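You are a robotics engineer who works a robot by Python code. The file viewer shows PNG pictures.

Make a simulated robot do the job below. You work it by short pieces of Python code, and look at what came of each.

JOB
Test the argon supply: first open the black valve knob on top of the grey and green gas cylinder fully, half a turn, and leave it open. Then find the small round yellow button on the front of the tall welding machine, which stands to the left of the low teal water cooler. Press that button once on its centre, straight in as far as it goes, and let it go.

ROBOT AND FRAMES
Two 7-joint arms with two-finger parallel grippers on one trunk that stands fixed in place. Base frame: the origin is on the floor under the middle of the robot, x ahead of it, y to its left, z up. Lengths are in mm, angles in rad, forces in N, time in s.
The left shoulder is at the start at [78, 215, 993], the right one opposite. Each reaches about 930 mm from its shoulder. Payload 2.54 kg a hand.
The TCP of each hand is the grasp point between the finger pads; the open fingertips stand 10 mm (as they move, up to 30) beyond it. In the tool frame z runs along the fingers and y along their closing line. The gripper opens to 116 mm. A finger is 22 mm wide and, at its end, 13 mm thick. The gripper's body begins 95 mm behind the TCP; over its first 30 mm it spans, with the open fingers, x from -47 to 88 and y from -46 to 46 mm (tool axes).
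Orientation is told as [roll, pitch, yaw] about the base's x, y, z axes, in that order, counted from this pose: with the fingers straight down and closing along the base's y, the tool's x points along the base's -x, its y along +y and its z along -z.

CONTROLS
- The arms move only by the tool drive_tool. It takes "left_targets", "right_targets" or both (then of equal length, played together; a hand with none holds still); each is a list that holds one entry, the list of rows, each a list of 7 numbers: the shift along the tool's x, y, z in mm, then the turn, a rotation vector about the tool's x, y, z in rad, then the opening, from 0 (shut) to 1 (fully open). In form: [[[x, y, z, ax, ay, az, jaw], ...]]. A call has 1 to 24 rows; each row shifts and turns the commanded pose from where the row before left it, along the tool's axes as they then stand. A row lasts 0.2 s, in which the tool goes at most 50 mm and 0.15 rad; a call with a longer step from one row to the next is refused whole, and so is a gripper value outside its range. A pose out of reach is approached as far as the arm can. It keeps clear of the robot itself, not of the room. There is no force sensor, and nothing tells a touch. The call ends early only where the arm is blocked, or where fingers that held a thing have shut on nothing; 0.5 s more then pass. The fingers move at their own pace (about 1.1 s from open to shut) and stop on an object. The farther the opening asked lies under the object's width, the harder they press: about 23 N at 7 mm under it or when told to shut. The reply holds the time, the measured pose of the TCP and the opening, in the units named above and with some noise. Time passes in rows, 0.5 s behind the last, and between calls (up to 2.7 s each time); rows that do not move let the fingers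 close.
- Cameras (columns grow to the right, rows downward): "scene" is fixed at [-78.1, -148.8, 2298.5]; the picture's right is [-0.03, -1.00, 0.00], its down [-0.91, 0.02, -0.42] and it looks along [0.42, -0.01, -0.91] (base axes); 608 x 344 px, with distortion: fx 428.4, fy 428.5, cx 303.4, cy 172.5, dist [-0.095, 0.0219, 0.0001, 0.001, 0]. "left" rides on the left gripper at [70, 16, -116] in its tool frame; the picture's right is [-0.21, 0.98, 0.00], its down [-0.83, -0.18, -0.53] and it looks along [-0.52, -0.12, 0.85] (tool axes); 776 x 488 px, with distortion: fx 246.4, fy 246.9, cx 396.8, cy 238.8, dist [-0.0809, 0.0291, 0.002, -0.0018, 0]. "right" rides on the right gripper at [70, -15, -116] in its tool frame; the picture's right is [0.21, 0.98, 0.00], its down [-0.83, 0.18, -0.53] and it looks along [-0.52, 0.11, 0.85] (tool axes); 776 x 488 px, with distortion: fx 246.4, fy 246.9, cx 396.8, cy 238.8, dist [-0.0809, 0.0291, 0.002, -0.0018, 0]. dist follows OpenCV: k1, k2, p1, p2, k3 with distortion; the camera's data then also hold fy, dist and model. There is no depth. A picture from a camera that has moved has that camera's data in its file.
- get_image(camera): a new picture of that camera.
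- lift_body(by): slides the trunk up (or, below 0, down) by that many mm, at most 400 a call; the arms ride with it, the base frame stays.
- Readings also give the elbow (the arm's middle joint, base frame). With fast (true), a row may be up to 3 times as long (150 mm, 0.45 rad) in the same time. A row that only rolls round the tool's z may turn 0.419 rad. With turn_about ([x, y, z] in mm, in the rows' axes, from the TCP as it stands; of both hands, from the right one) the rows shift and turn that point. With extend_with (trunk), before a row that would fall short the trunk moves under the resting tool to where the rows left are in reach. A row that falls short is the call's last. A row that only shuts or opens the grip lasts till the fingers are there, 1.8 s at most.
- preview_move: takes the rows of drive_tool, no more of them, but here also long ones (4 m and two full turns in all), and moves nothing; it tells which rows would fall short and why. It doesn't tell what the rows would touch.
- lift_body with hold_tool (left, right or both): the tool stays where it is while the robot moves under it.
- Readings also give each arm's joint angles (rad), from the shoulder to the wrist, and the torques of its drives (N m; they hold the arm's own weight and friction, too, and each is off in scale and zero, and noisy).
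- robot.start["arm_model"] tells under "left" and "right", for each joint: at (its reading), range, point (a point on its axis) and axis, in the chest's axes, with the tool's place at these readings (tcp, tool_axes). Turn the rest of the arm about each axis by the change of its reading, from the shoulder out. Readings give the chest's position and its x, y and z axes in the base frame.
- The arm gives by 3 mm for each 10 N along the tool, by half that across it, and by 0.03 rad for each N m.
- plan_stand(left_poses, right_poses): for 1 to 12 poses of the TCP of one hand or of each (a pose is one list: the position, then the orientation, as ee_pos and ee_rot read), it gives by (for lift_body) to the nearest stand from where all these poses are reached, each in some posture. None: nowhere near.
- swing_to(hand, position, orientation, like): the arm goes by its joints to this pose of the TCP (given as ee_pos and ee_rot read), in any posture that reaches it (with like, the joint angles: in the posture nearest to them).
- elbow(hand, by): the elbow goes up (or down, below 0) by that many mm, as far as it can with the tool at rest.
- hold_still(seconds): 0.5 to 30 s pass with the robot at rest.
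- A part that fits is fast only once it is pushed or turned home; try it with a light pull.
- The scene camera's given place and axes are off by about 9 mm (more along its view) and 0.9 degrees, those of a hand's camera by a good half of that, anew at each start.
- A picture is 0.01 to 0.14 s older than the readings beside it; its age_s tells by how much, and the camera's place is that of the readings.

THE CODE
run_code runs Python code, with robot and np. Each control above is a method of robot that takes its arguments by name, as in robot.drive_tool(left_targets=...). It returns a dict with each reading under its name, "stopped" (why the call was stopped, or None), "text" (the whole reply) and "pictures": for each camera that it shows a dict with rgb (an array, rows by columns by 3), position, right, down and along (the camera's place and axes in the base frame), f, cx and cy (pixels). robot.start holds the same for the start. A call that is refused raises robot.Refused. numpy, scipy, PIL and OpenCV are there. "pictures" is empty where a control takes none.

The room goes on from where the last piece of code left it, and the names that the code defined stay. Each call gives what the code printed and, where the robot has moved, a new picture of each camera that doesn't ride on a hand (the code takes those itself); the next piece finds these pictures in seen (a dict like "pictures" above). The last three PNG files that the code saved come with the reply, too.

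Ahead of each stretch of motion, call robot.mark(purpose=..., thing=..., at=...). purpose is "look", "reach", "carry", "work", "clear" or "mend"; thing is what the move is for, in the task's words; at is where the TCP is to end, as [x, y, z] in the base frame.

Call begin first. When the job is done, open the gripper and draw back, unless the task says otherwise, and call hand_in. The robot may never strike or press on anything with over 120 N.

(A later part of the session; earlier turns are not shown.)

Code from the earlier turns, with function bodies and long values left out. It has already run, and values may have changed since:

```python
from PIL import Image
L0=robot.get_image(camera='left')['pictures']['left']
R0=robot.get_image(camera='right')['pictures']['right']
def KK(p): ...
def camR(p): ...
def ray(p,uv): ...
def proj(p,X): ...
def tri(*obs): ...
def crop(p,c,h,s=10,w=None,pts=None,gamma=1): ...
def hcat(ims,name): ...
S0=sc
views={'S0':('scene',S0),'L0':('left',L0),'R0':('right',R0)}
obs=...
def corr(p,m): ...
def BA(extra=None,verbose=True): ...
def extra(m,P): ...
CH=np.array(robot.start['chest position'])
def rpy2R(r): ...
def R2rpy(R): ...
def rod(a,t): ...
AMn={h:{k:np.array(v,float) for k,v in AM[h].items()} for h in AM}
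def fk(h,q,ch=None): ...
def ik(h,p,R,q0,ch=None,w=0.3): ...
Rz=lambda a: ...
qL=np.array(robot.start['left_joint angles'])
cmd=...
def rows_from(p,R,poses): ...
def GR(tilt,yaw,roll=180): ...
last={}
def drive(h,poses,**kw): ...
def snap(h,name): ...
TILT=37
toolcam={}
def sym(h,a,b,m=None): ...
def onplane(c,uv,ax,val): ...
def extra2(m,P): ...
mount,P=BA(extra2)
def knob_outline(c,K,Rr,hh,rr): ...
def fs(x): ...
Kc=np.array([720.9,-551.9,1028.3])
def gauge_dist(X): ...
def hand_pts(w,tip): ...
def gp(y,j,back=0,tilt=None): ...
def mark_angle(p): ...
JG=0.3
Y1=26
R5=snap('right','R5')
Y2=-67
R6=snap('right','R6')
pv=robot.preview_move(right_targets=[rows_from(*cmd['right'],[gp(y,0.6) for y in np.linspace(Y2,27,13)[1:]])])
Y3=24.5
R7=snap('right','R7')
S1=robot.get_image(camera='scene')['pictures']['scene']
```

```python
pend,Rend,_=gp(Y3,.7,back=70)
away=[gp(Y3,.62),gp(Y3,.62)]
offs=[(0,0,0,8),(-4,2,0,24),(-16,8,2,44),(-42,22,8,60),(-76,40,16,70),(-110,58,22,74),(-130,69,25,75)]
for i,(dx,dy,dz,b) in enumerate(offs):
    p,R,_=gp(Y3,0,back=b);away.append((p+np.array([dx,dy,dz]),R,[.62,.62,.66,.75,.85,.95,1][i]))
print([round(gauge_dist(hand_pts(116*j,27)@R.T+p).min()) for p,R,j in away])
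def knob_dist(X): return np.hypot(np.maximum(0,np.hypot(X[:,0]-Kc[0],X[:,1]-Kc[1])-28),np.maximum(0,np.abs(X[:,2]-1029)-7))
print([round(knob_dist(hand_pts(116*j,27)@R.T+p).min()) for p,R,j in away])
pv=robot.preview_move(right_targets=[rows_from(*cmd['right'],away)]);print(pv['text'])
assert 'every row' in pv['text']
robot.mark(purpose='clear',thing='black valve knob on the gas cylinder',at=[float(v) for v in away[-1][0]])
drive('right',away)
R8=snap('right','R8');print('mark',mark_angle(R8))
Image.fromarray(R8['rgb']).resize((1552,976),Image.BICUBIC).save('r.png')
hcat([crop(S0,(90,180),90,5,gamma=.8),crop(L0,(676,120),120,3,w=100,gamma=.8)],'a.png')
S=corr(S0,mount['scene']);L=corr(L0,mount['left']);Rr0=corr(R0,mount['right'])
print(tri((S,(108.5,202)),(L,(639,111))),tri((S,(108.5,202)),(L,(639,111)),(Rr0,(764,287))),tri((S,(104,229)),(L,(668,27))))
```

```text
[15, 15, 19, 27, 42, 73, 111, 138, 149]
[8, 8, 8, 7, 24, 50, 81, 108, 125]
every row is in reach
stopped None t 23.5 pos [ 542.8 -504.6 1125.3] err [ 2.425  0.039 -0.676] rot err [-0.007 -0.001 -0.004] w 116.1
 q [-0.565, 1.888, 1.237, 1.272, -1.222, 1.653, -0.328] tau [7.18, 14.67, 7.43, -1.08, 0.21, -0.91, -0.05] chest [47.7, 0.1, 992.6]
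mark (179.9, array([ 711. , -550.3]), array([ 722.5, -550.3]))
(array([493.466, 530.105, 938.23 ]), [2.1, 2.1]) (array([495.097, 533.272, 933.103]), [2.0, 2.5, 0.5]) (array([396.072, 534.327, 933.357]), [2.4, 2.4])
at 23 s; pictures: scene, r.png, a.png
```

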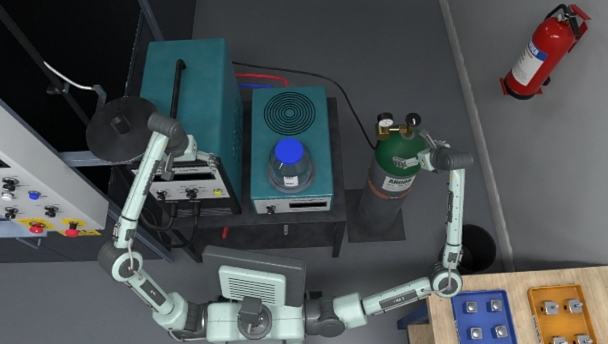

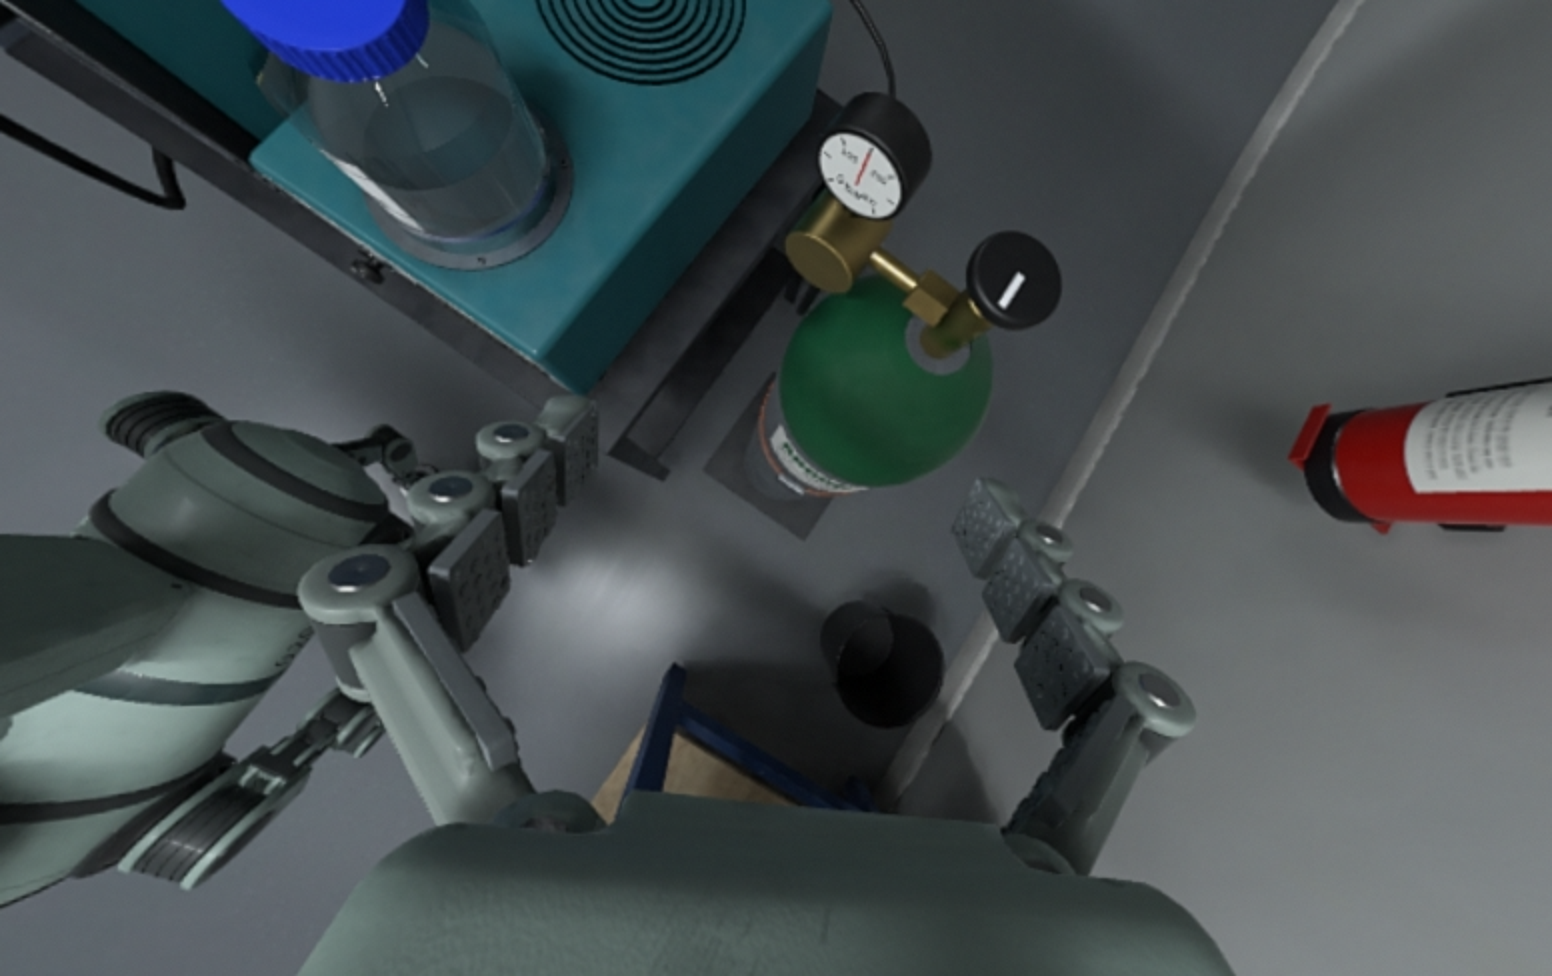

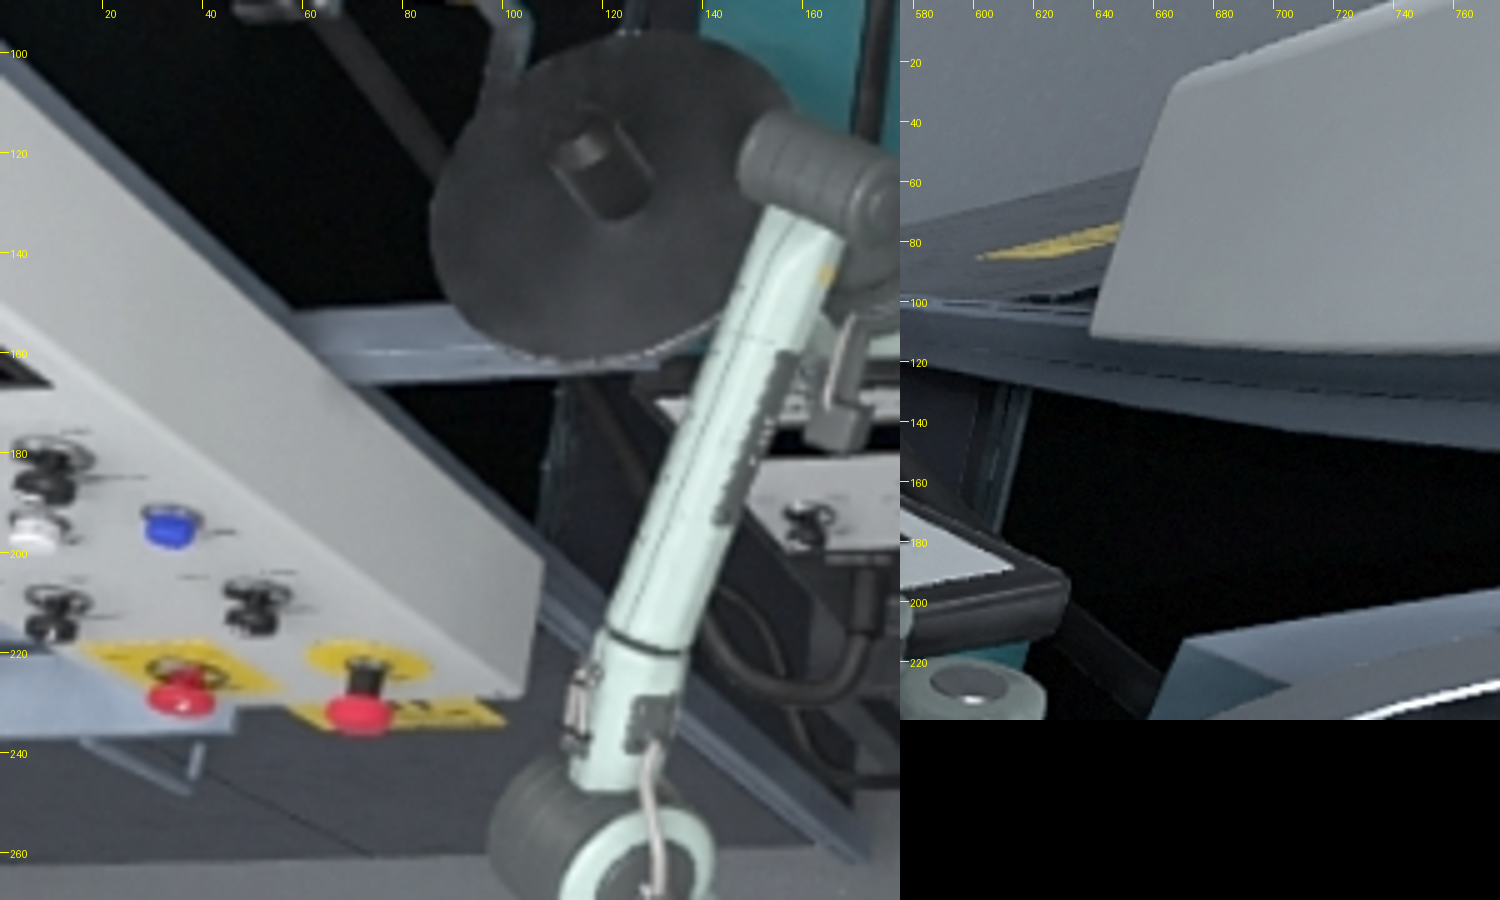

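```python
B=P['button'].copy();print(B)
def PR(tilt,yaw,roll): return GR(tilt,yaw,roll)
pl0=cmd['left'][0].copy()
for dz in [0,60]:
  ch=CH+[0,0,dz]
  for tilt in [90,75]:
    for roll in [0,-90,-180,90]:
        R=PR(tilt,0,roll); tip=B-[30,0,0]; p=tip-30*R[:,2]
        q=qL.copy();emax=0;els=[]
        for s in np.linspace(0,1,13)[1:]:
            q,e=ik('left',(pl0+[0,0,dz])*(1-s)+p*s,PR(tilt*s,0,roll*s),q,ch);emax=max(emax,e);els.append(fk('left',q,ch)[2][3])
        print(dz,tilt,roll,q.round(2),round(e,1),round(emax,1),els[5].round(),els[8].round(),els[-1].round())
for tilt in [90,80,70]:
  for roll in [0,-90,-180,90]:
    R=PR(tilt,0,roll)
    ps=[[float(v) for v in np.r_[B+[g,0,0]-30*R[:,2],R2rpy(R)]] for g in(-30,0,12)]
    print(tilt,roll,robot.plan_stand(left_poses=ps)['text'],robot.plan_stand(right_poses=ps)['text'])
```

```text
[525.166 152.674 898.426]
0 90 0 [ 2.21 -0.   -2.57  2.51 -2.61  2.01 -0.28] 54.3 68.5 [ 133.  456. 1242.] [ 145.  391. 1289.] [ 370.  203. 1188.]
0 90 -90 [ 2.21 -0.   -2.57  2.51 -2.61  2.01  1.29] 54.3 68.5 [ 133.  456. 1242.] [ 145.  391. 1289.] [ 370.  203. 1188.]
0 90 -180 [ 2.21 -0.   -2.57  2.51 -2.61  2.01  2.86] 54.3 68.4 [ 133.  456. 1242.] [ 145.  391. 1289.] [ 370.  203. 1188.]
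0 90 90 [ 2.21 -0.   -2.57  2.51 -2.61  2.01 -1.85] 54.3 68.5 [ 133.  456. 1242.] [ 145.  391. 1289.] [ 370.  203. 1188.]
0 75 0 [ 2.68 -0.08 -2.57  2.51 -2.31  1.26 -0.34] 64.5 64.5 [ 136.  443. 1253.] [ 140.  433. 1261.] [ 247.  175. 1298.]
0 75 -90 [ 2.68 -0.08 -2.57  2.51 -2.31  1.26  1.23] 64.5 64.5 [ 136.  443. 1253.] [ 140.  433. 1261.] [ 248.  174. 1298.]
0 75 -180 [ 2.68 -0.08 -2.57  2.51 -2.31  1.26  2.81] 64.5 64.5 [ 136.  443. 1253.] [ 140.  433. 1261.] [ 247.  174. 1298.]
0 75 90 [ 2.68 -0.08 -2.57  2.51 -2.31  1.26 -1.91] 64.5 64.5 [ 136.  443. 1253.] [ 140.  433. 1261.] [ 247.  174. 1298.]
60 90 0 [ 2.02  0.18 -2.57  2.51 -2.86  2.01 -0.47] 47.1 66.7 [ 134.  454. 1303.] [ 160.  306. 1382.] [ 397.  268. 1188.]
60 90 -90 [ 2.02  0.18 -2.57  2.51 -2.86  2.01  1.1 ] 47.1 66.7 [ 134.  454. 1303.] [ 160.  306. 1382.] [ 397.  268. 1188.]
60 90 -180 [ 2.02  0.18 -2.57  2.51 -2.86  2.01  2.67] 47.1 66.6 [ 134.  454. 1303.] [ 160.  306. 1382.] [ 397.  268. 1188.]
60 90 90 [ 2.02  0.18 -2.57  2.51 -2.86  2.01 -2.04] 47.1 66.6 [ 134.  454. 1303.] [ 159.  306. 1382.] [ 397.  268. 1188.]
60 75 0 [ 2.04  0.21 -2.57  2.51 -2.83  1.92 -0.49] 49.7 58.8 [ 136.  443. 1313.] [ 148.  379. 1355.] [ 393.  276. 1194.]
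60 75 -90 [ 2.04  0.21 -2.57  2.51 -2.83  1.92  1.08] 49.7 58.9 [ 136.  443. 1313.] [ 148.  379. 1355.] [ 393.  276. 1194.]
60 75 -180 [ 2.01  0.25 -2.54  2.51 -2.86  1.93  2.59] 49.7 58.8 [ 136.  443. 1313.] [ 148.  379. 1356.] [ 394.  290. 1184.]
60 75 90 [ 2.04  0.21 -2.57  2.51 -2.83  1.92 -2.06] 49.7 58.8 [ 137.  443. 1313.] [ 148.  379. 1355.] [ 393.  276. 1195.]
solution.py:74: UserWarning: Gimbal lock detected. Setting third angle to zero since it is not possible to uniquely determine all angles.
90 0 by: None by: 0.0
90 -90 by: None by: 0.0
90 -180 by: None by: 0.0
90 90 by: None by: -100.0
80 0 by: None by: 0.0
80 -90 by: None by: 0.0
80 -180 by: None by: 0.0
80 90 by: None by: -200.0
70 0 by: -200.0 by: 0.0
70 -90 by: -200.0 by: 0.0
70 -180 by: -200.0 by: 0.0
70 90 by: -200.0 by: 0.0
at 23 s; pictures: scene
```

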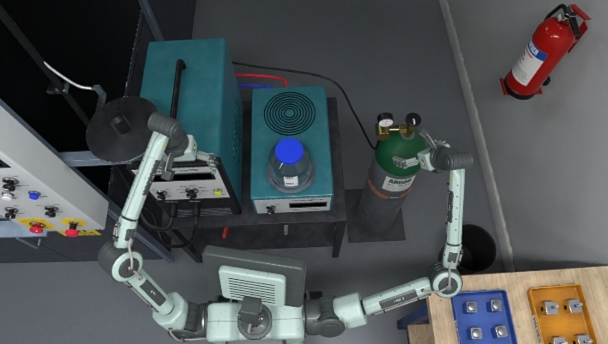

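```python
C=lambda v:corr(views[v][1],mount[views[v][0]])
print('bench corner',tri((C('S0'),(427,278)),(C('R2'),(631,394)),(C('R3'),(672,450))))
qR=np.array(last['r']['right_joint angles']);pr0,Rr=cmd['right']
rng=np.random.default_rng(0);rg=AMn['right']['range']
for roll in [180,90,270]:
    R=GR(90,0,roll);p=B-[80,0,0]
    sols=[]
    for i in range(25):
        q,e=ik('right',p,R,rng.uniform(rg[:,0],rg[:,1]),w=.1)
        if e<.5: sols.append(q)
    print('roll',roll)
    for q in sorted(sols,key=lambda q:q[0]): print(q.round(2),fk('right',q)[2][3].round())
    poses=[(pr0*(1-s)+p*s,GR(TILT+(90-TILT)*s,Y3*(1-s),180+(roll-180)*s),0) for s in np.linspace(0,1,13)[1:]]+[(B-[18,0,0],R,0)]
    print(robot.preview_move(right_targets=[rows_from(*cmd['right'],poses)])['text'])
for tilt in [45,50,55,60]:
    R=GR(tilt,0,0);p=B-[30,0,0]-R@np.array([-10,0,30])
    poses=[(pl0*(1-s)+p*s,GR(tilt*s,0,0),0) for s in np.linspace(0,1,13)[1:]]+[(p+[42,0,0],R,0)]
    print(tilt,robot.preview_move(left_targets=[rows_from(*cmd['left'],poses)])['text'])
```

```text
bench corner (array([ 196.44 , -554.698,  875.347]), [0.1, 2.3, 2.2])
roll 180
[-0.07 -0.4  -1.14  2.01 -1.43 -1.13 -2.43] [ 63. -62. 679.]
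[-0.07 -0.4  -1.14  2.01  1.71  1.13  0.71] [ 63. -62. 679.]
[-0.07 -0.4  -1.14  2.01  1.71  1.13  0.71] [ 63. -62. 679.]
[ 0.16 -0.31 -1.22  2.01 -1.3  -1.37 -2.38] [138. -91. 672.]
[ 0.24 -0.28 -1.25  2.01  1.89  1.45  0.79] [163. -99. 674.]
[ 0.37 -0.25 -1.3   2.01 -1.17 -1.58 -2.31] [ 205. -112.  684.]
[ 0.75 -0.18 -1.47  2.01  2.24  1.91  1.03] [ 311. -134.  745.]
right hand would fall short: row 6, 7, 8, 9, 10, 11, 12, 13 (row 6: joint 4 at its end (1 is at the shoulder); short by 10.0 mm and 0.017 rad; another posture of the arm reaches the last pose; with extend_with the robot looks for a place from which the rows are in reach)
roll 90
[-0.07 -0.4  -1.14  2.01 -1.43 -1.13  2.28] [ 63. -62. 679.]
[-0.07 -0.4  -1.14  2.01  1.71  1.13 -0.86] [ 63. -62. 679.]
[-0.07 -0.4  -1.14  2.01  1.71  1.13 -0.86] [ 63. -62. 679.]
[ 0.02 -0.36 -1.17  2.01 -1.38 -1.23  2.3 ] [ 92. -74. 673.]
[ 0.13 -0.32 -1.21  2.01 -1.32 -1.33  2.32] [126. -87. 671.]
[ 0.45 -0.23 -1.34  2.01 -1.13 -1.65  2.44] [ 227. -118.  692.]
[ 0.52 -0.21 -1.37  2.01  2.07  1.72 -0.67] [ 250. -123.  703.]
[ 0.75 -0.18 -1.48  2.01  2.24  1.91 -0.54] [ 312. -134.  746.]
[ 0.8  -0.17 -1.5   2.01  2.29  1.95 -0.5 ] [ 325. -136.  758.]
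[ 0.88 -0.17 -1.54  2.01 -0.79 -2.01  2.7 ] [ 341. -137.  776.]
[ 0.88 -0.17 -1.54  2.01 -0.79 -2.01  2.7 ] [ 341. -137.  776.]
[ 0.88 -0.17 -1.54  2.01  2.35  2.01 -0.44] [ 341. -137.  776.]
right hand would fall short: row 6, 7, 8, 9, 10, 11, 12, 13 (row 6: joint 4 at its end (1 is at the shoulder); short by 9.0 mm and 0.017 rad; another posture of the arm reaches the last pose; with extend_with the robot looks for a place from which the rows are in reach)
roll 270
[-0.07 -0.4  -1.14  2.01 -1.43 -1.13 -0.86] [ 63. -62. 679.]
[-0.07 -0.4  -1.14  2.01  1.71  1.13  2.28] [ 63. -62. 679.]
[ 0.   -0.37 -1.17  2.01 -1.39 -1.21 -0.85] [ 87. -72. 674.]
[ 0.03 -0.36 -1.17  2.01  1.77  1.24  2.3 ] [ 95. -75. 673.]
[ 0.03 -0.36 -1.18  2.01  1.77  1.24  2.3 ] [ 96. -76. 673.]
[ 0.04 -0.35 -1.18  2.01 -1.37 -1.25 -0.84] [ 99. -77. 672.]
[ 0.05 -0.35 -1.18  2.01  1.78  1.25  2.3 ] [100. -77. 672.]
[ 0.05 -0.35 -1.18  2.01 -1.36 -1.26 -0.84] [101. -77. 672.]
[ 0.12 -0.33 -1.2   2.01 -1.32 -1.32 -0.82] [122. -85. 671.]
[ 0.14 -0.32 -1.21  2.01  1.83  1.35  2.33] [132. -89. 671.]
[ 0.32 -0.26 -1.28  2.01 -1.2  -1.53 -0.76] [ 189. -107.  679.]
[ 0.46 -0.22 -1.34  2.01  2.02  1.66  2.44] [ 230. -119.  693.]
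[ 0.49 -0.22 -1.35  2.01 -1.1  -1.68 -0.69] [ 240. -121.  698.]
[ 0.88 -0.17 -1.54  2.01 -0.79 -2.01 -0.44] [ 341. -137.  776.]
[ 0.88 -0.17 -1.54  2.01 -0.79 -2.01 -0.44] [ 341. -137.  776.]
right hand would fall short: row 6, 7, 8, 9, 10, 11, 12, 13 (row 6: joint 4 at its end (1 is at the shoulder); short by 10.0 mm and 0.035 rad; another posture of the arm reaches the last pose; with extend_with the robot looks for a place from which the rows are in reach)
45 left hand would fall short: row 12 (row 12: joint 4 at its end (1 is at the shoulder); short by 5.0 mm and 0.017 rad; another posture of the arm reaches the last pose; with extend_with the robot looks for a place from which the rows are in reach)
50 left hand would fall short: row 12 (row 12: joint 4 at its end (1 is at the shoulder); short by 27.0 mm and 0.07 rad; another posture of the arm reaches the last pose; with extend_with the robot looks for a place from which the rows are in reach)
55 left hand would fall short: row 11, 12 (row 11: joint 4 at its end (1 is at the shoulder); short by 18.0 mm and 0.052 rad; the last pose is in reach with the trunk moved by -50.0 mm; with extend_with the robot looks for a place from which the rows are in reach)
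60 left hand would fall short: row 10, 11, 12 (row 10: joint 4 at its end (1 is at the shoulder); short by 6.0 mm and 0.017 rad; the last pose is in reach with the trunk moved by -100.0 mm; with extend_with the robot looks for a place from which the rows are in reach)
at 23 s; pictures: scene
```

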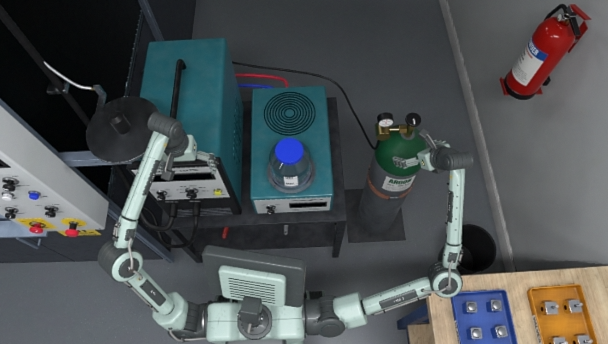

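```python
TIP=np.array([10.,0,29.5])
def box_dist(X,lo,hi): return np.linalg.norm(np.maximum(0,np.maximum(np.array(lo)-X,X-np.array(hi))),axis=1)
def welder_dist(X): return np.minimum.reduce([box_dist(X,[535,100,610],[1100,420,1110]),box_dist(X,[505,225,870],[540,385,930]),box_dist(X,[525,140,886],[540,165,911])])
HC=np.vstack([hand_pts(0,30),[(x,y,z) for x in(55,100) for y in(-10,40) for z in(-100,-160)]])
def lpath(dz,tilt,gap,n,roll=-180):
    R=GR(tilt,0,roll);p=B-[gap,0,0]-R@TIP;a=pl0+[0,0,dz]
    return [(a*(1-s)+p*s,GR(tilt*s,0,roll*s),max(0,1-2.5*s)) for s in np.linspace(0,1,n+1)[1:]]
for dz,tilt in [(-120,58),(-150,60),(-150,63),(-165,63),(-165,66)]:
    ps=lpath(dz,tilt,35,23);ps2=ps+[(ps[-1][0]+[50,0,0],ps[-1][1],0)]
    sh=[(p-[0,0,dz],R,j) for p,R,j in ps2]
    print(dz,tilt,robot.preview_move(left_targets=[rows_from(*cmd['left'],sh)])['text'])
    print('  maxrot',max(np.linalg.norm(r[3:6]) for r in rows_from(*cmd['left'],sh)),'clear',[round(welder_dist(HC@R.T+p).min()) for p,R,j in ps[::2]])
    q=qL.copy();ch=CH+[0,0,dz]
    for i,(p,R,j) in enumerate(ps2):
        q,e=ik('left',p,R,q,ch)
        if i in(11,17,22,23): print('  ',q.round(2),round(e,1),fk('left',q,ch)[2][3].round())
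    q=qR.copy()
    for d in np.linspace(0,dz,6): q,e=ik('right',*cmd['right'],q,CH+[0,0,d])
    print('  right',q.round(2),round(e,1),fk('right',q,ch)[2][3].round())
print(last['r']['right_elbow'])
```

```text
-120 58 every row is in reach
  maxrot 0.14349633379123283 clear [64, 57, 52, 49, 48, 49, 48, 45, 43, 41, 33, 33]
   [ 2.97  0.68 -2.18  1.91 -0.96  1.4  -0.54] 0.0 [ 138.  423. 1149.]
   [ 2.97  0.8  -2.18  2.26 -1.33  1.21  0.61] 0.0 [ 133.  455. 1122.]
   [ 2.97  0.8  -2.28  2.51 -1.76  1.11  1.66] 2.0 [ 135.  454. 1123.]
   [ 2.86  0.76 -2.33  2.4  -1.86  1.05  1.64] 0.0 [ 163.  445. 1124.]
  right [-0.52  2.2   1.27  0.79 -1.18  1.84 -0.46] 0.0 [ 193. -486. 1064.]
-150 60 every row is in reach
  maxrot 0.14396834311252277 clear [64, 57, 52, 49, 48, 49, 48, 45, 43, 38, 33, 33]
   [ 2.97  0.68 -2.15  1.88 -0.96  1.43 -0.55] 0.0 [ 138.  422. 1120.]
   [ 2.97  0.81 -2.13  2.23 -1.33  1.25  0.58] 0.0 [ 132.  457. 1091.]
   [ 2.94  0.85 -2.18  2.49 -1.73  1.18  1.61] 0.0 [ 137.  466. 1080.]
   [ 2.84  0.81 -2.23  2.37 -1.83  1.12  1.57] 0.0 [ 164.  456. 1083.]
  right [-0.52  2.33  1.27  0.57 -1.18  1.9  -0.54] 0.0 [ 210. -457. 1061.]
-150 63 every row is in reach
  maxrot 0.1447032720356578 clear [64, 57, 52, 49, 48, 49, 48, 45, 43, 38, 33, 33]
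   [ 2.97  0.7  -2.14  1.9  -0.99  1.41 -0.52] 0.0 [ 137.  426. 1117.]
   [ 2.97  0.82 -2.13  2.26 -1.38  1.24  0.62] 0.0 [ 132.  460. 1088.]
   [ 2.97  0.83 -2.22  2.51 -1.79  1.16  1.66] 3.0 [ 133.  462. 1086.]
   [ 2.86  0.79 -2.27  2.41 -1.91  1.1   1.65] 0.0 [ 160.  453. 1087.]
  right [-0.52  2.33  1.27  0.57 -1.18  1.9  -0.54] 0.0 [ 210. -457. 1061.]
-165 63 every row is in reach
  maxrot 0.1447032720356578 clear [64, 57, 52, 49, 48, 49, 48, 45, 43, 37, 33, 33]
   [ 2.97  0.69 -2.13  1.88 -0.98  1.43 -0.53] 0.0 [ 137.  424. 1103.]
   [ 2.97  0.82 -2.11  2.23 -1.36  1.26  0.6 ] 0.0 [ 131.  459. 1074.]
   [ 2.94  0.86 -2.15  2.5  -1.77  1.21  1.62] 0.0 [ 137.  470. 1062.]
   [ 2.84  0.82 -2.2   2.38 -1.87  1.14  1.59] 0.0 [ 164.  460. 1064.]
  right [-0.53  2.42  1.27  0.41 -1.19  1.94 -0.61] 0.0 [ 223. -434. 1062.]
-165 66 left hand would fall short: row 23 (row 23: joint 4 at its end (1 is at the shoulder); short by 3.0 mm and 0.035 rad; another posture of the arm reaches the last pose; with extend_with the robot looks for a place from which the rows are in reach)
  maxrot 0.14547006216820307 clear [64, 57, 52, 49, 48, 50, 48, 44, 43, 37, 33, 34]
   [ 2.97  0.7  -2.12  1.9  -1.01  1.42 -0.51] 0.0 [ 136.  428. 1101.]
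   [ 2.97  0.84 -2.1   2.27 -1.41  1.25  0.63] 0.0 [ 131.  463. 1071.]
   [ 2.97  0.84 -2.19  2.51 -1.82  1.19  1.67] 4.5 [ 132.  464. 1069.]
   [ 2.86  0.81 -2.25  2.42 -1.96  1.13  1.67] 0.0 [ 159.  457. 1069.]
  right [-0.53  2.42  1.27  0.41 -1.19  1.94 -0.61] 0.0 [ 223. -434. 1062.]
[149.7, -543.4, 1095.3]
at 23 s; pictures: scene
```

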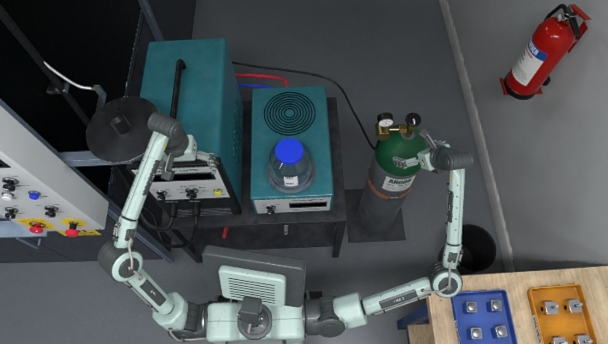

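```python
TL=62;Rp=GR(TL,0,-180)
robot.mark(purpose='reach',thing='small round yellow button on the welding machine',at=[float(v) for v in B-[32,0,0]-Rp@TIP])
r=robot.lift_body(by=-160,hold_tool='right');print(r['text']);last['r']=r
L1=snap('left','L1')
Image.fromarray(L1['rgb']).resize((1552,976),Image.BICUBIC).save('l.png')
c=corr(L1,mount['left']);nm=['button','pBR','pTR','pBL','pTL','dBR','dTR','dTL','dBL','cTL','cTR','cBL','tabFR'];uv=proj(c,[P[n] for n in nm]);print(dict(zip(nm,uv.round(1).tolist())))
hcat([crop(c,uv[0],60,8,w=90,pts=uv)],'a.png')
```

```text
time_s: 26.4
left_ee_pos: [454.5, 158.1, 1083.4]
left_ee_rot: [0.0, 0.002, 0.001]
left_grip_width: 115.9
left_joint angles: [2.864, 0.257, -2.426, 1.045, -0.414, 2.011, -2.655]
left_joint torques: [9.2, -0.24, 3.17, -9.06, -0.05, -0.09, 0.08]
left_elbow: [187.6, 289.5, 1156.1]
right_ee_pos: [543.3, -504.6, 1125.7]
right_ee_rot: [0.005, 0.642, -2.712]
right_grip_width: 116.1
right_joint angles: [-0.541, 2.403, 1.286, 0.433, -1.197, 1.936, -0.604]
right_joint torques: [8.85, 12.09, 2.85, 1.1, 0.3, -0.96, 0.05]
right_elbow: [222.1, -436.5, 1064.5]
trunk travel left (down, up): [-69.0, 220.0]
chest position: [48.5, -0.2, 833.0]
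chest axes: [[1.0, 0.0, 0.0002], [0.0, 1.0, 0.0], [-0.0002, 0.0, 1.0]]
{'button': [411.3, 204.4], 'pBR': [392.3, 198.2], 'pTR': [384.0, 341.0], 'pBL': [567.2, 163.6], 'pTL': [853.5, 286.5], 'dBR': [405.8, 256.8], 'dTR': [406.9, 297.4], 'dTL': [712.9, 249.1], 'dBL': [646.8, 215.2], 'cTL': [348.4, 198.2], 'cTR': [210.7, 228.7], 'cBL': [358.9, 172.7], 'tabFR': [221.4, 187.1]}
at 26 s; pictures: scene, l.png, a.png
```

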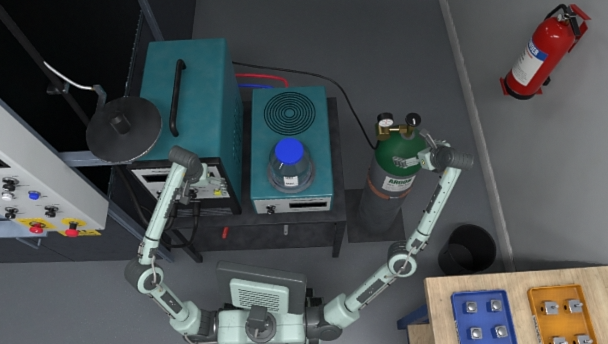

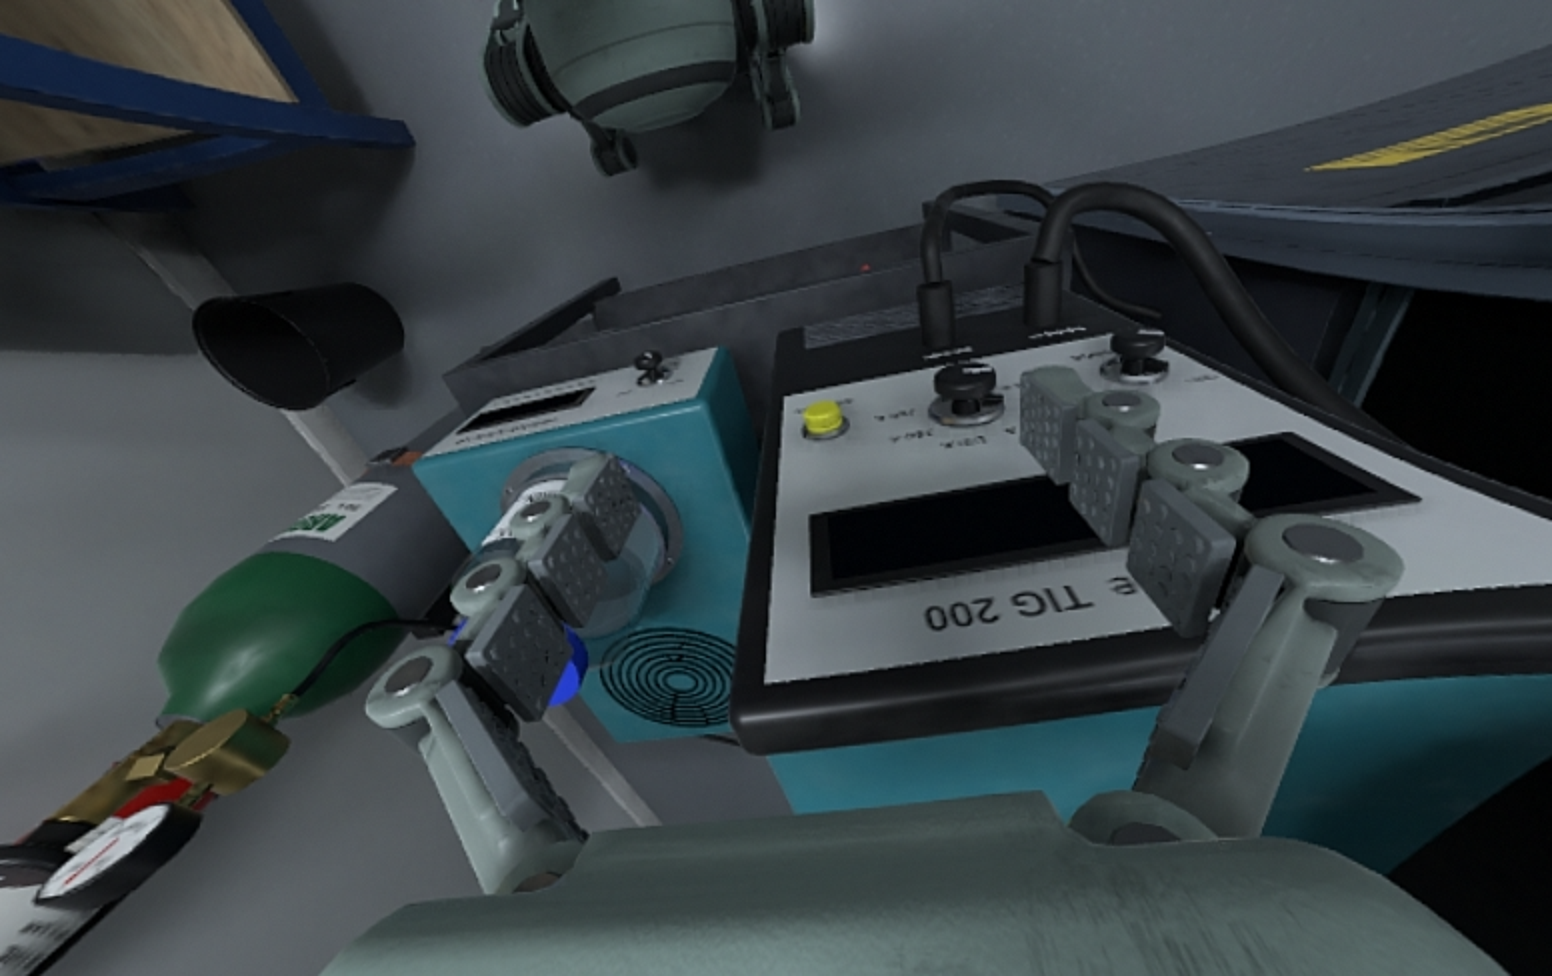

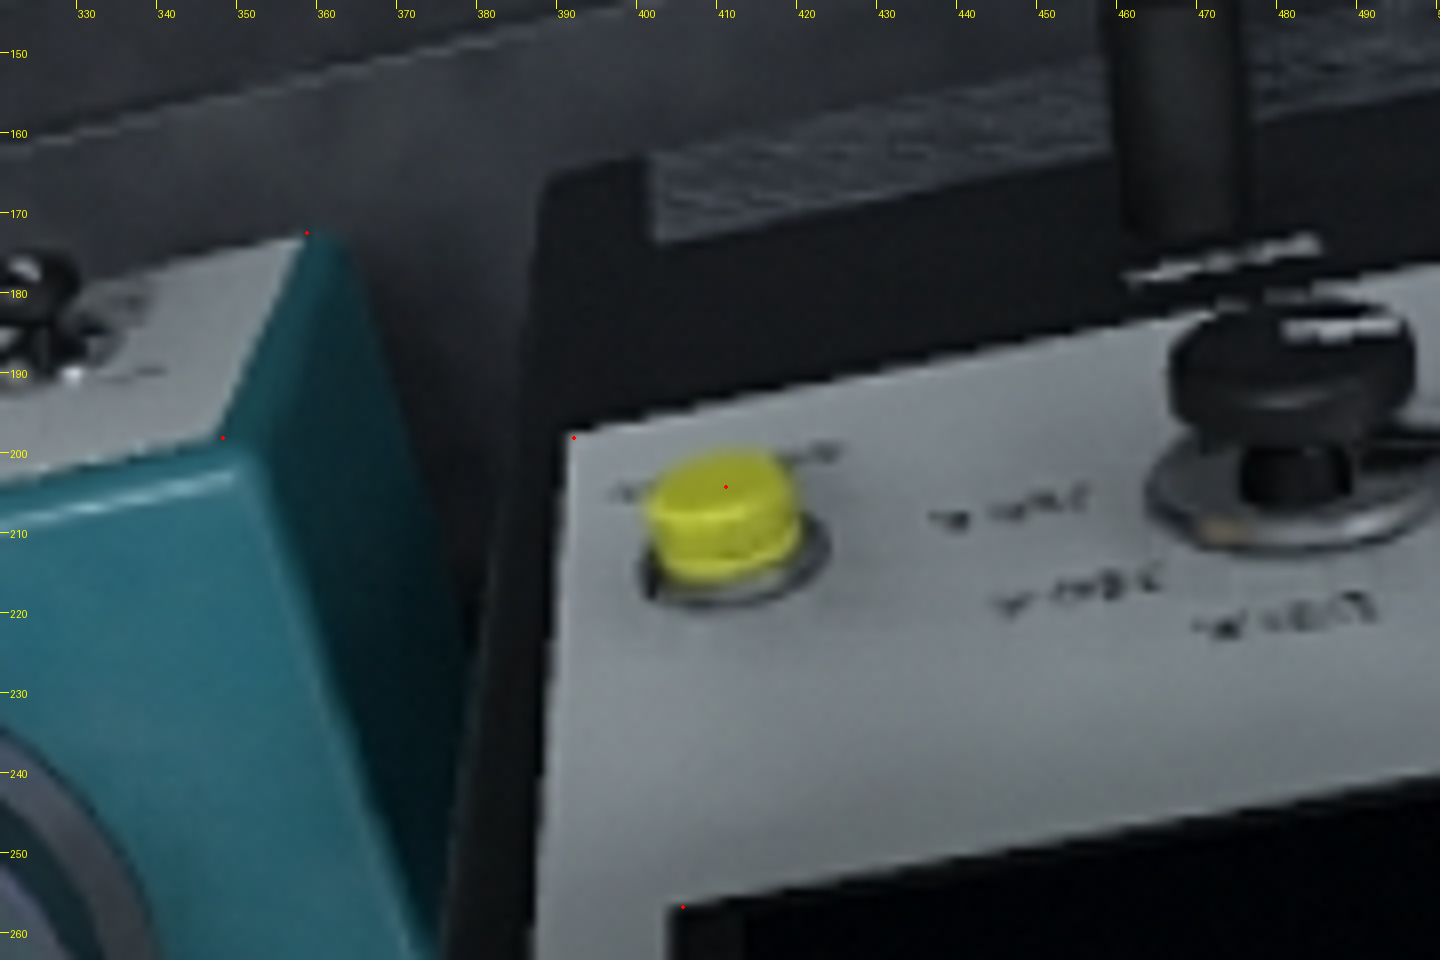

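```python
cmd['left']=(np.array([454.6,158.1,1083.4]),rpy2R([0,0.001,0.0005]))
ps=lpath(-160,TL,32,23)
pv=robot.preview_move(left_targets=[rows_from(*cmd['left'],ps+[(ps[-1][0]+[50,0,0],Rp,0)])]);print(pv['text'])
print([round(welder_dist(np.vstack([HC,hand_pts(116*min(1,j+.3),28)])@R.T+p).min()) for p,R,j in ps])
assert 'every row' in pv['text']
robot.mark(purpose='reach',thing='small round yellow button on the welding machine',at=[float(v) for v in ps[-1][0]])
r=drive('left',ps);print(r['left_elbow'])
L2=snap('left','L2')
Image.fromarray(L2['rgb']).resize((1552,976),Image.BICUBIC).save('l.png')
c=corr(L2,mount['left']);uv=proj(c,[P[n] for n in nm]);print(dict(zip(nm,uv.round(1).tolist())))
ct=corr(toolcam['left'],mount['left']);tp=proj(ct,[[11,0,30],[10,0,29.5]]);print(tp)
hcat([crop(c,uv[0]+[0,20],55,8,w=80,pts=np.r_[uv,tp])],'a.png')
```

```text
every row is in reach
[58, 47, 37, 29, 25, 24, 25, 27, 32, 33, 34, 34, 34, 33, 32, 33, 33, 34, 35, 32, 30, 30, 30]
stopped None t 31.5 pos [463.8 152.3 904.1] err [ 1.376 -0.374  0.654] rot err [0.003 0.    0.002] w 0.1
 q [2.601, 0.944, -1.815, 2.482, -1.819, 1.424, 1.559] tau [7.03, -3.05, 5.41, -8.37, -1.43, -0.04, 0.07] chest [48.4, 0.5, 833.8]
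[195.4, 487.2, 1021.5]
{'button': [396.7, 161.4], 'pBR': [441.9, 197.7], 'pTR': [-478568.0, -8943674.7], 'pBL': [195.1, 249.4], 'pTL': [-85092.3, -34486.5], 'dBR': [376.9, -37.5], 'dTR': [85.6, -2033.5], 'dTL': [-3849.9, -1372.9], 'dBL': [-189.5, 72.4], 'cTL': [519.5, 207.7], 'cTR': [906.4, 135.8], 'cBL': [499.4, 261.5], 'tabFR': [764.7, 251.5]}
[[402.912 192.447]
 [403.253 194.232]]
at 31 s; pictures: scene, l.png, a.png
```

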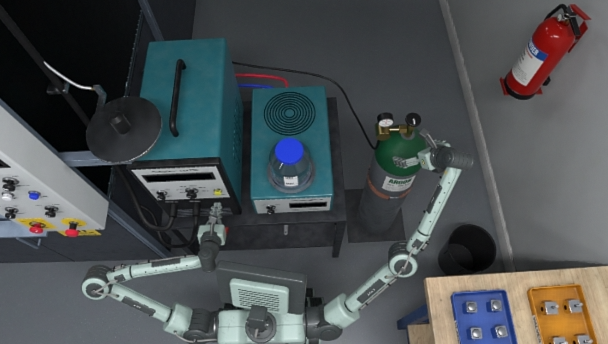

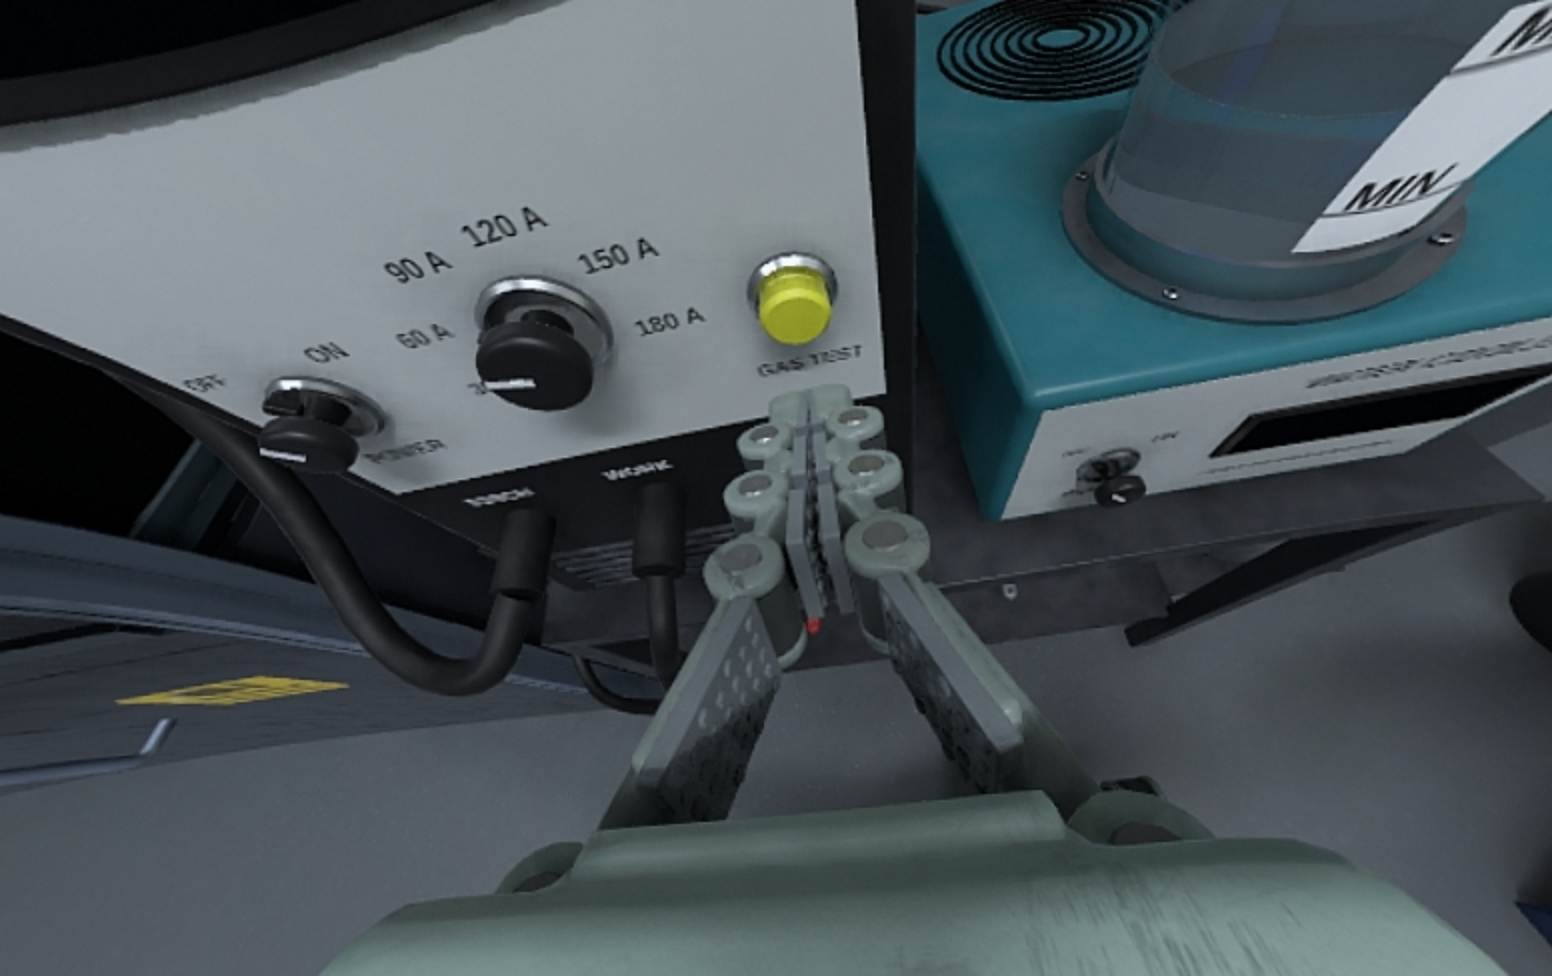

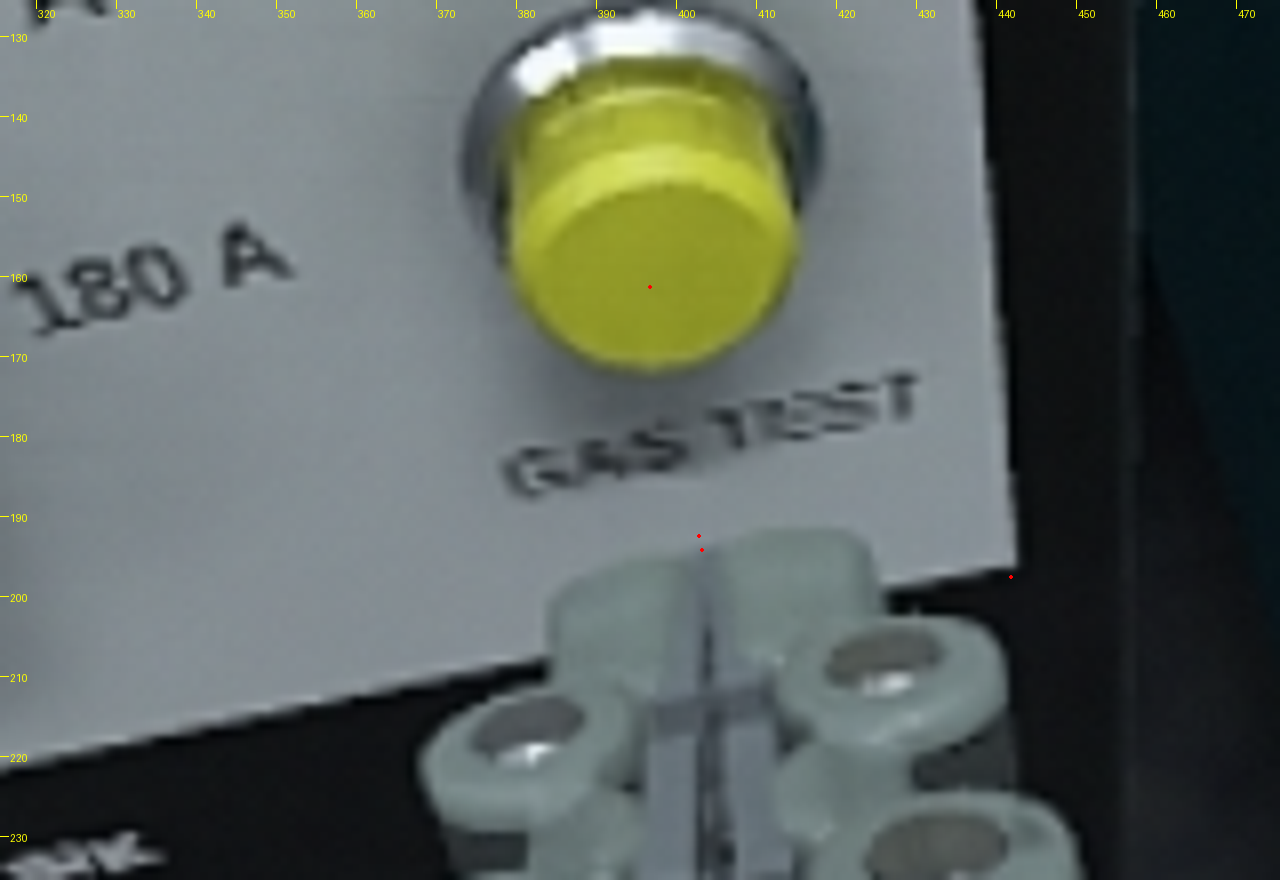

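```python
obs['button']['L1']=(410.3,203.9);obs['button']['L2']=(397.2,160.5)
obs['pBR']['L1']=(391.3,197.6);obs['pBR']['L2']=(442.7,196.3)
obs['dBR']['L1']=(403.8,256.7);obs['cTL']['L1']=(347.8,198.3);obs['cBL']['L1']=(358.9,173)
obs['pTR']['L1']=(382,341.8);obs['pBL']['L2']=(197.5,246.7);obs['cTL']['L2']=(521,205.2);obs['cBL']['L2']=(499.8,259.5);obs['fan']['L2']=(529.5,18.3)
mount,P=BA(extra2,verbose=False)
for n in nm: print(n,P[n].round(1))
print(mount['left'])
ct=corr(toolcam['left'],mount['left']);c=corr(L2,mount['left'])
for xx in(9,10,11):print('tip',onplane(ct,(403.5,193.7),0,xx))
B=P['button'].copy()
# button in the tool frame, through the camera
bc=camR(c).T@(B-c['position']);bt=ct['position']+camR(ct)@bc
tipt=onplane(ct,(403.5,193.7),0,10)
print('tip->button in base axes',cmd['left'][1]@(bt-tipt))
def ring(c,X,r): 
    a=np.linspace(0,2*np.pi,36);return proj(c,X+np.c_[0*a,r*np.cos(a),r*np.sin(a)])
hcat([crop(c,(397,155),35,10,pts=np.r_[ring(c,B,11),ring(c,B+[2,0,0],13),ring(c,B+[15,0,0],17)]),crop(L1,(410,208),25,14,pts=np.r_[ring(C('L1'),B,11),ring(C('L1'),B+[15,0,0],17)])],'a.png')
```

```text
button [525.5 152.2 898.2]
pBR [540.5 120.7 829. ]
pTR [ 540.8  120.9 1088.6]
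pBL [540.3 395.5 829.3]
pTL [ 540.6  396.4 1088.5]
dBR [539.3 139.2 992.7]
dTR [ 539.8  139.6 1049.2]
dTL [ 539.4  379.3 1049.7]
dBL [538.7 378.9 994.3]
cTL [542.3  36.9 785.2]
cTR [ 541.9 -259.6  785.3]
cBL [541.7  36.6 639.9]
tabFR [ 502.2 -328.9  614.8]
[-4.765  0.711  3.281 -0.011 -0.01  -0.003]
tip [ 9.     0.037 32.122]
tip [10.     0.212 29.674]
tip [11.     0.387 27.226]
tip->button in base axes [30.903  1.174 -1.222]
at 31 s; pictures: a.png
```

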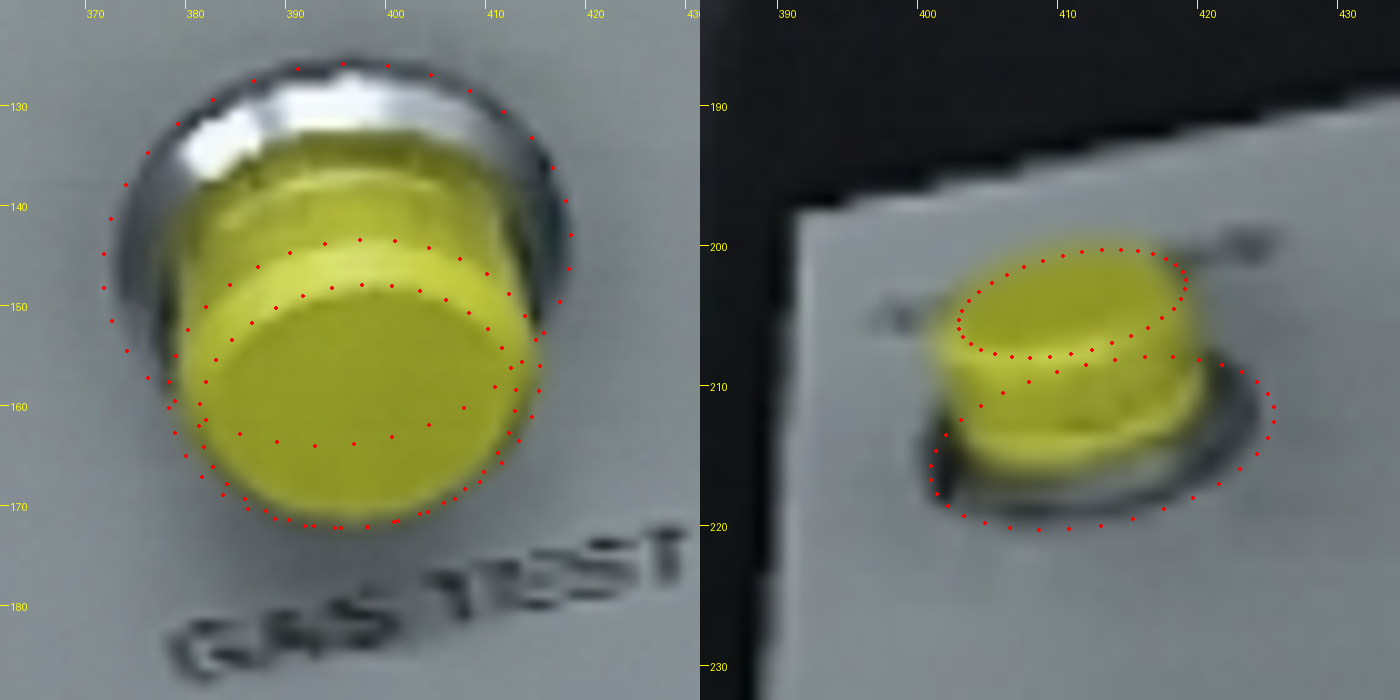

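```python
pc=cmd['left'][0]+np.array([31,0.7,-0.9]);ex=np.array([1.,0,0])
robot.mark(purpose='work',thing='small round yellow button on the welding machine',at=[float(v) for v in pc+9*ex])
r=drive('left',[(pc+d*ex,Rp,0) for d in(-24,-14,-6,-1.5,1.5,4.5,7,9)])
L3=snap('left','L3')
Image.fromarray(L3['rgb']).resize((1552,976),Image.BICUBIC).save('l.png')
c=C('L3');uv=proj(c,B+[8,0,0])[0]
print('tip depth',(L3['tcp']+L3['R']@tipt-B), 'cam adv',L3['position']-L2['position'])
hcat([crop(c,uv,40,10,pts=np.r_[ring(c,B+[15,0,0],16.5),proj(c,[B+[2+d,0,12.7] for d in range(0,11,2)])]),crop(C('L2'),(397,155),35,10)],'a.png')
```

```text
stopped None t 33.4 pos [500.5 152.5 903.1] err [-1.924 -0.874  0.554] rot err [ 0.002  0.001 -0.003] w 0.1
 q [2.545, 0.925, -1.868, 2.4, -1.901, 1.365, 1.515] tau [7.13, -3.68, 5.67, -11.09, -2.08, -0.09, 0.01] chest [48.0, 0.6, 833.8]
tip depth [ 5.899 -0.038 -0.206] cam adv [38.3  0.9  0.3]
at 33 s; pictures: scene, l.png, a.png
```

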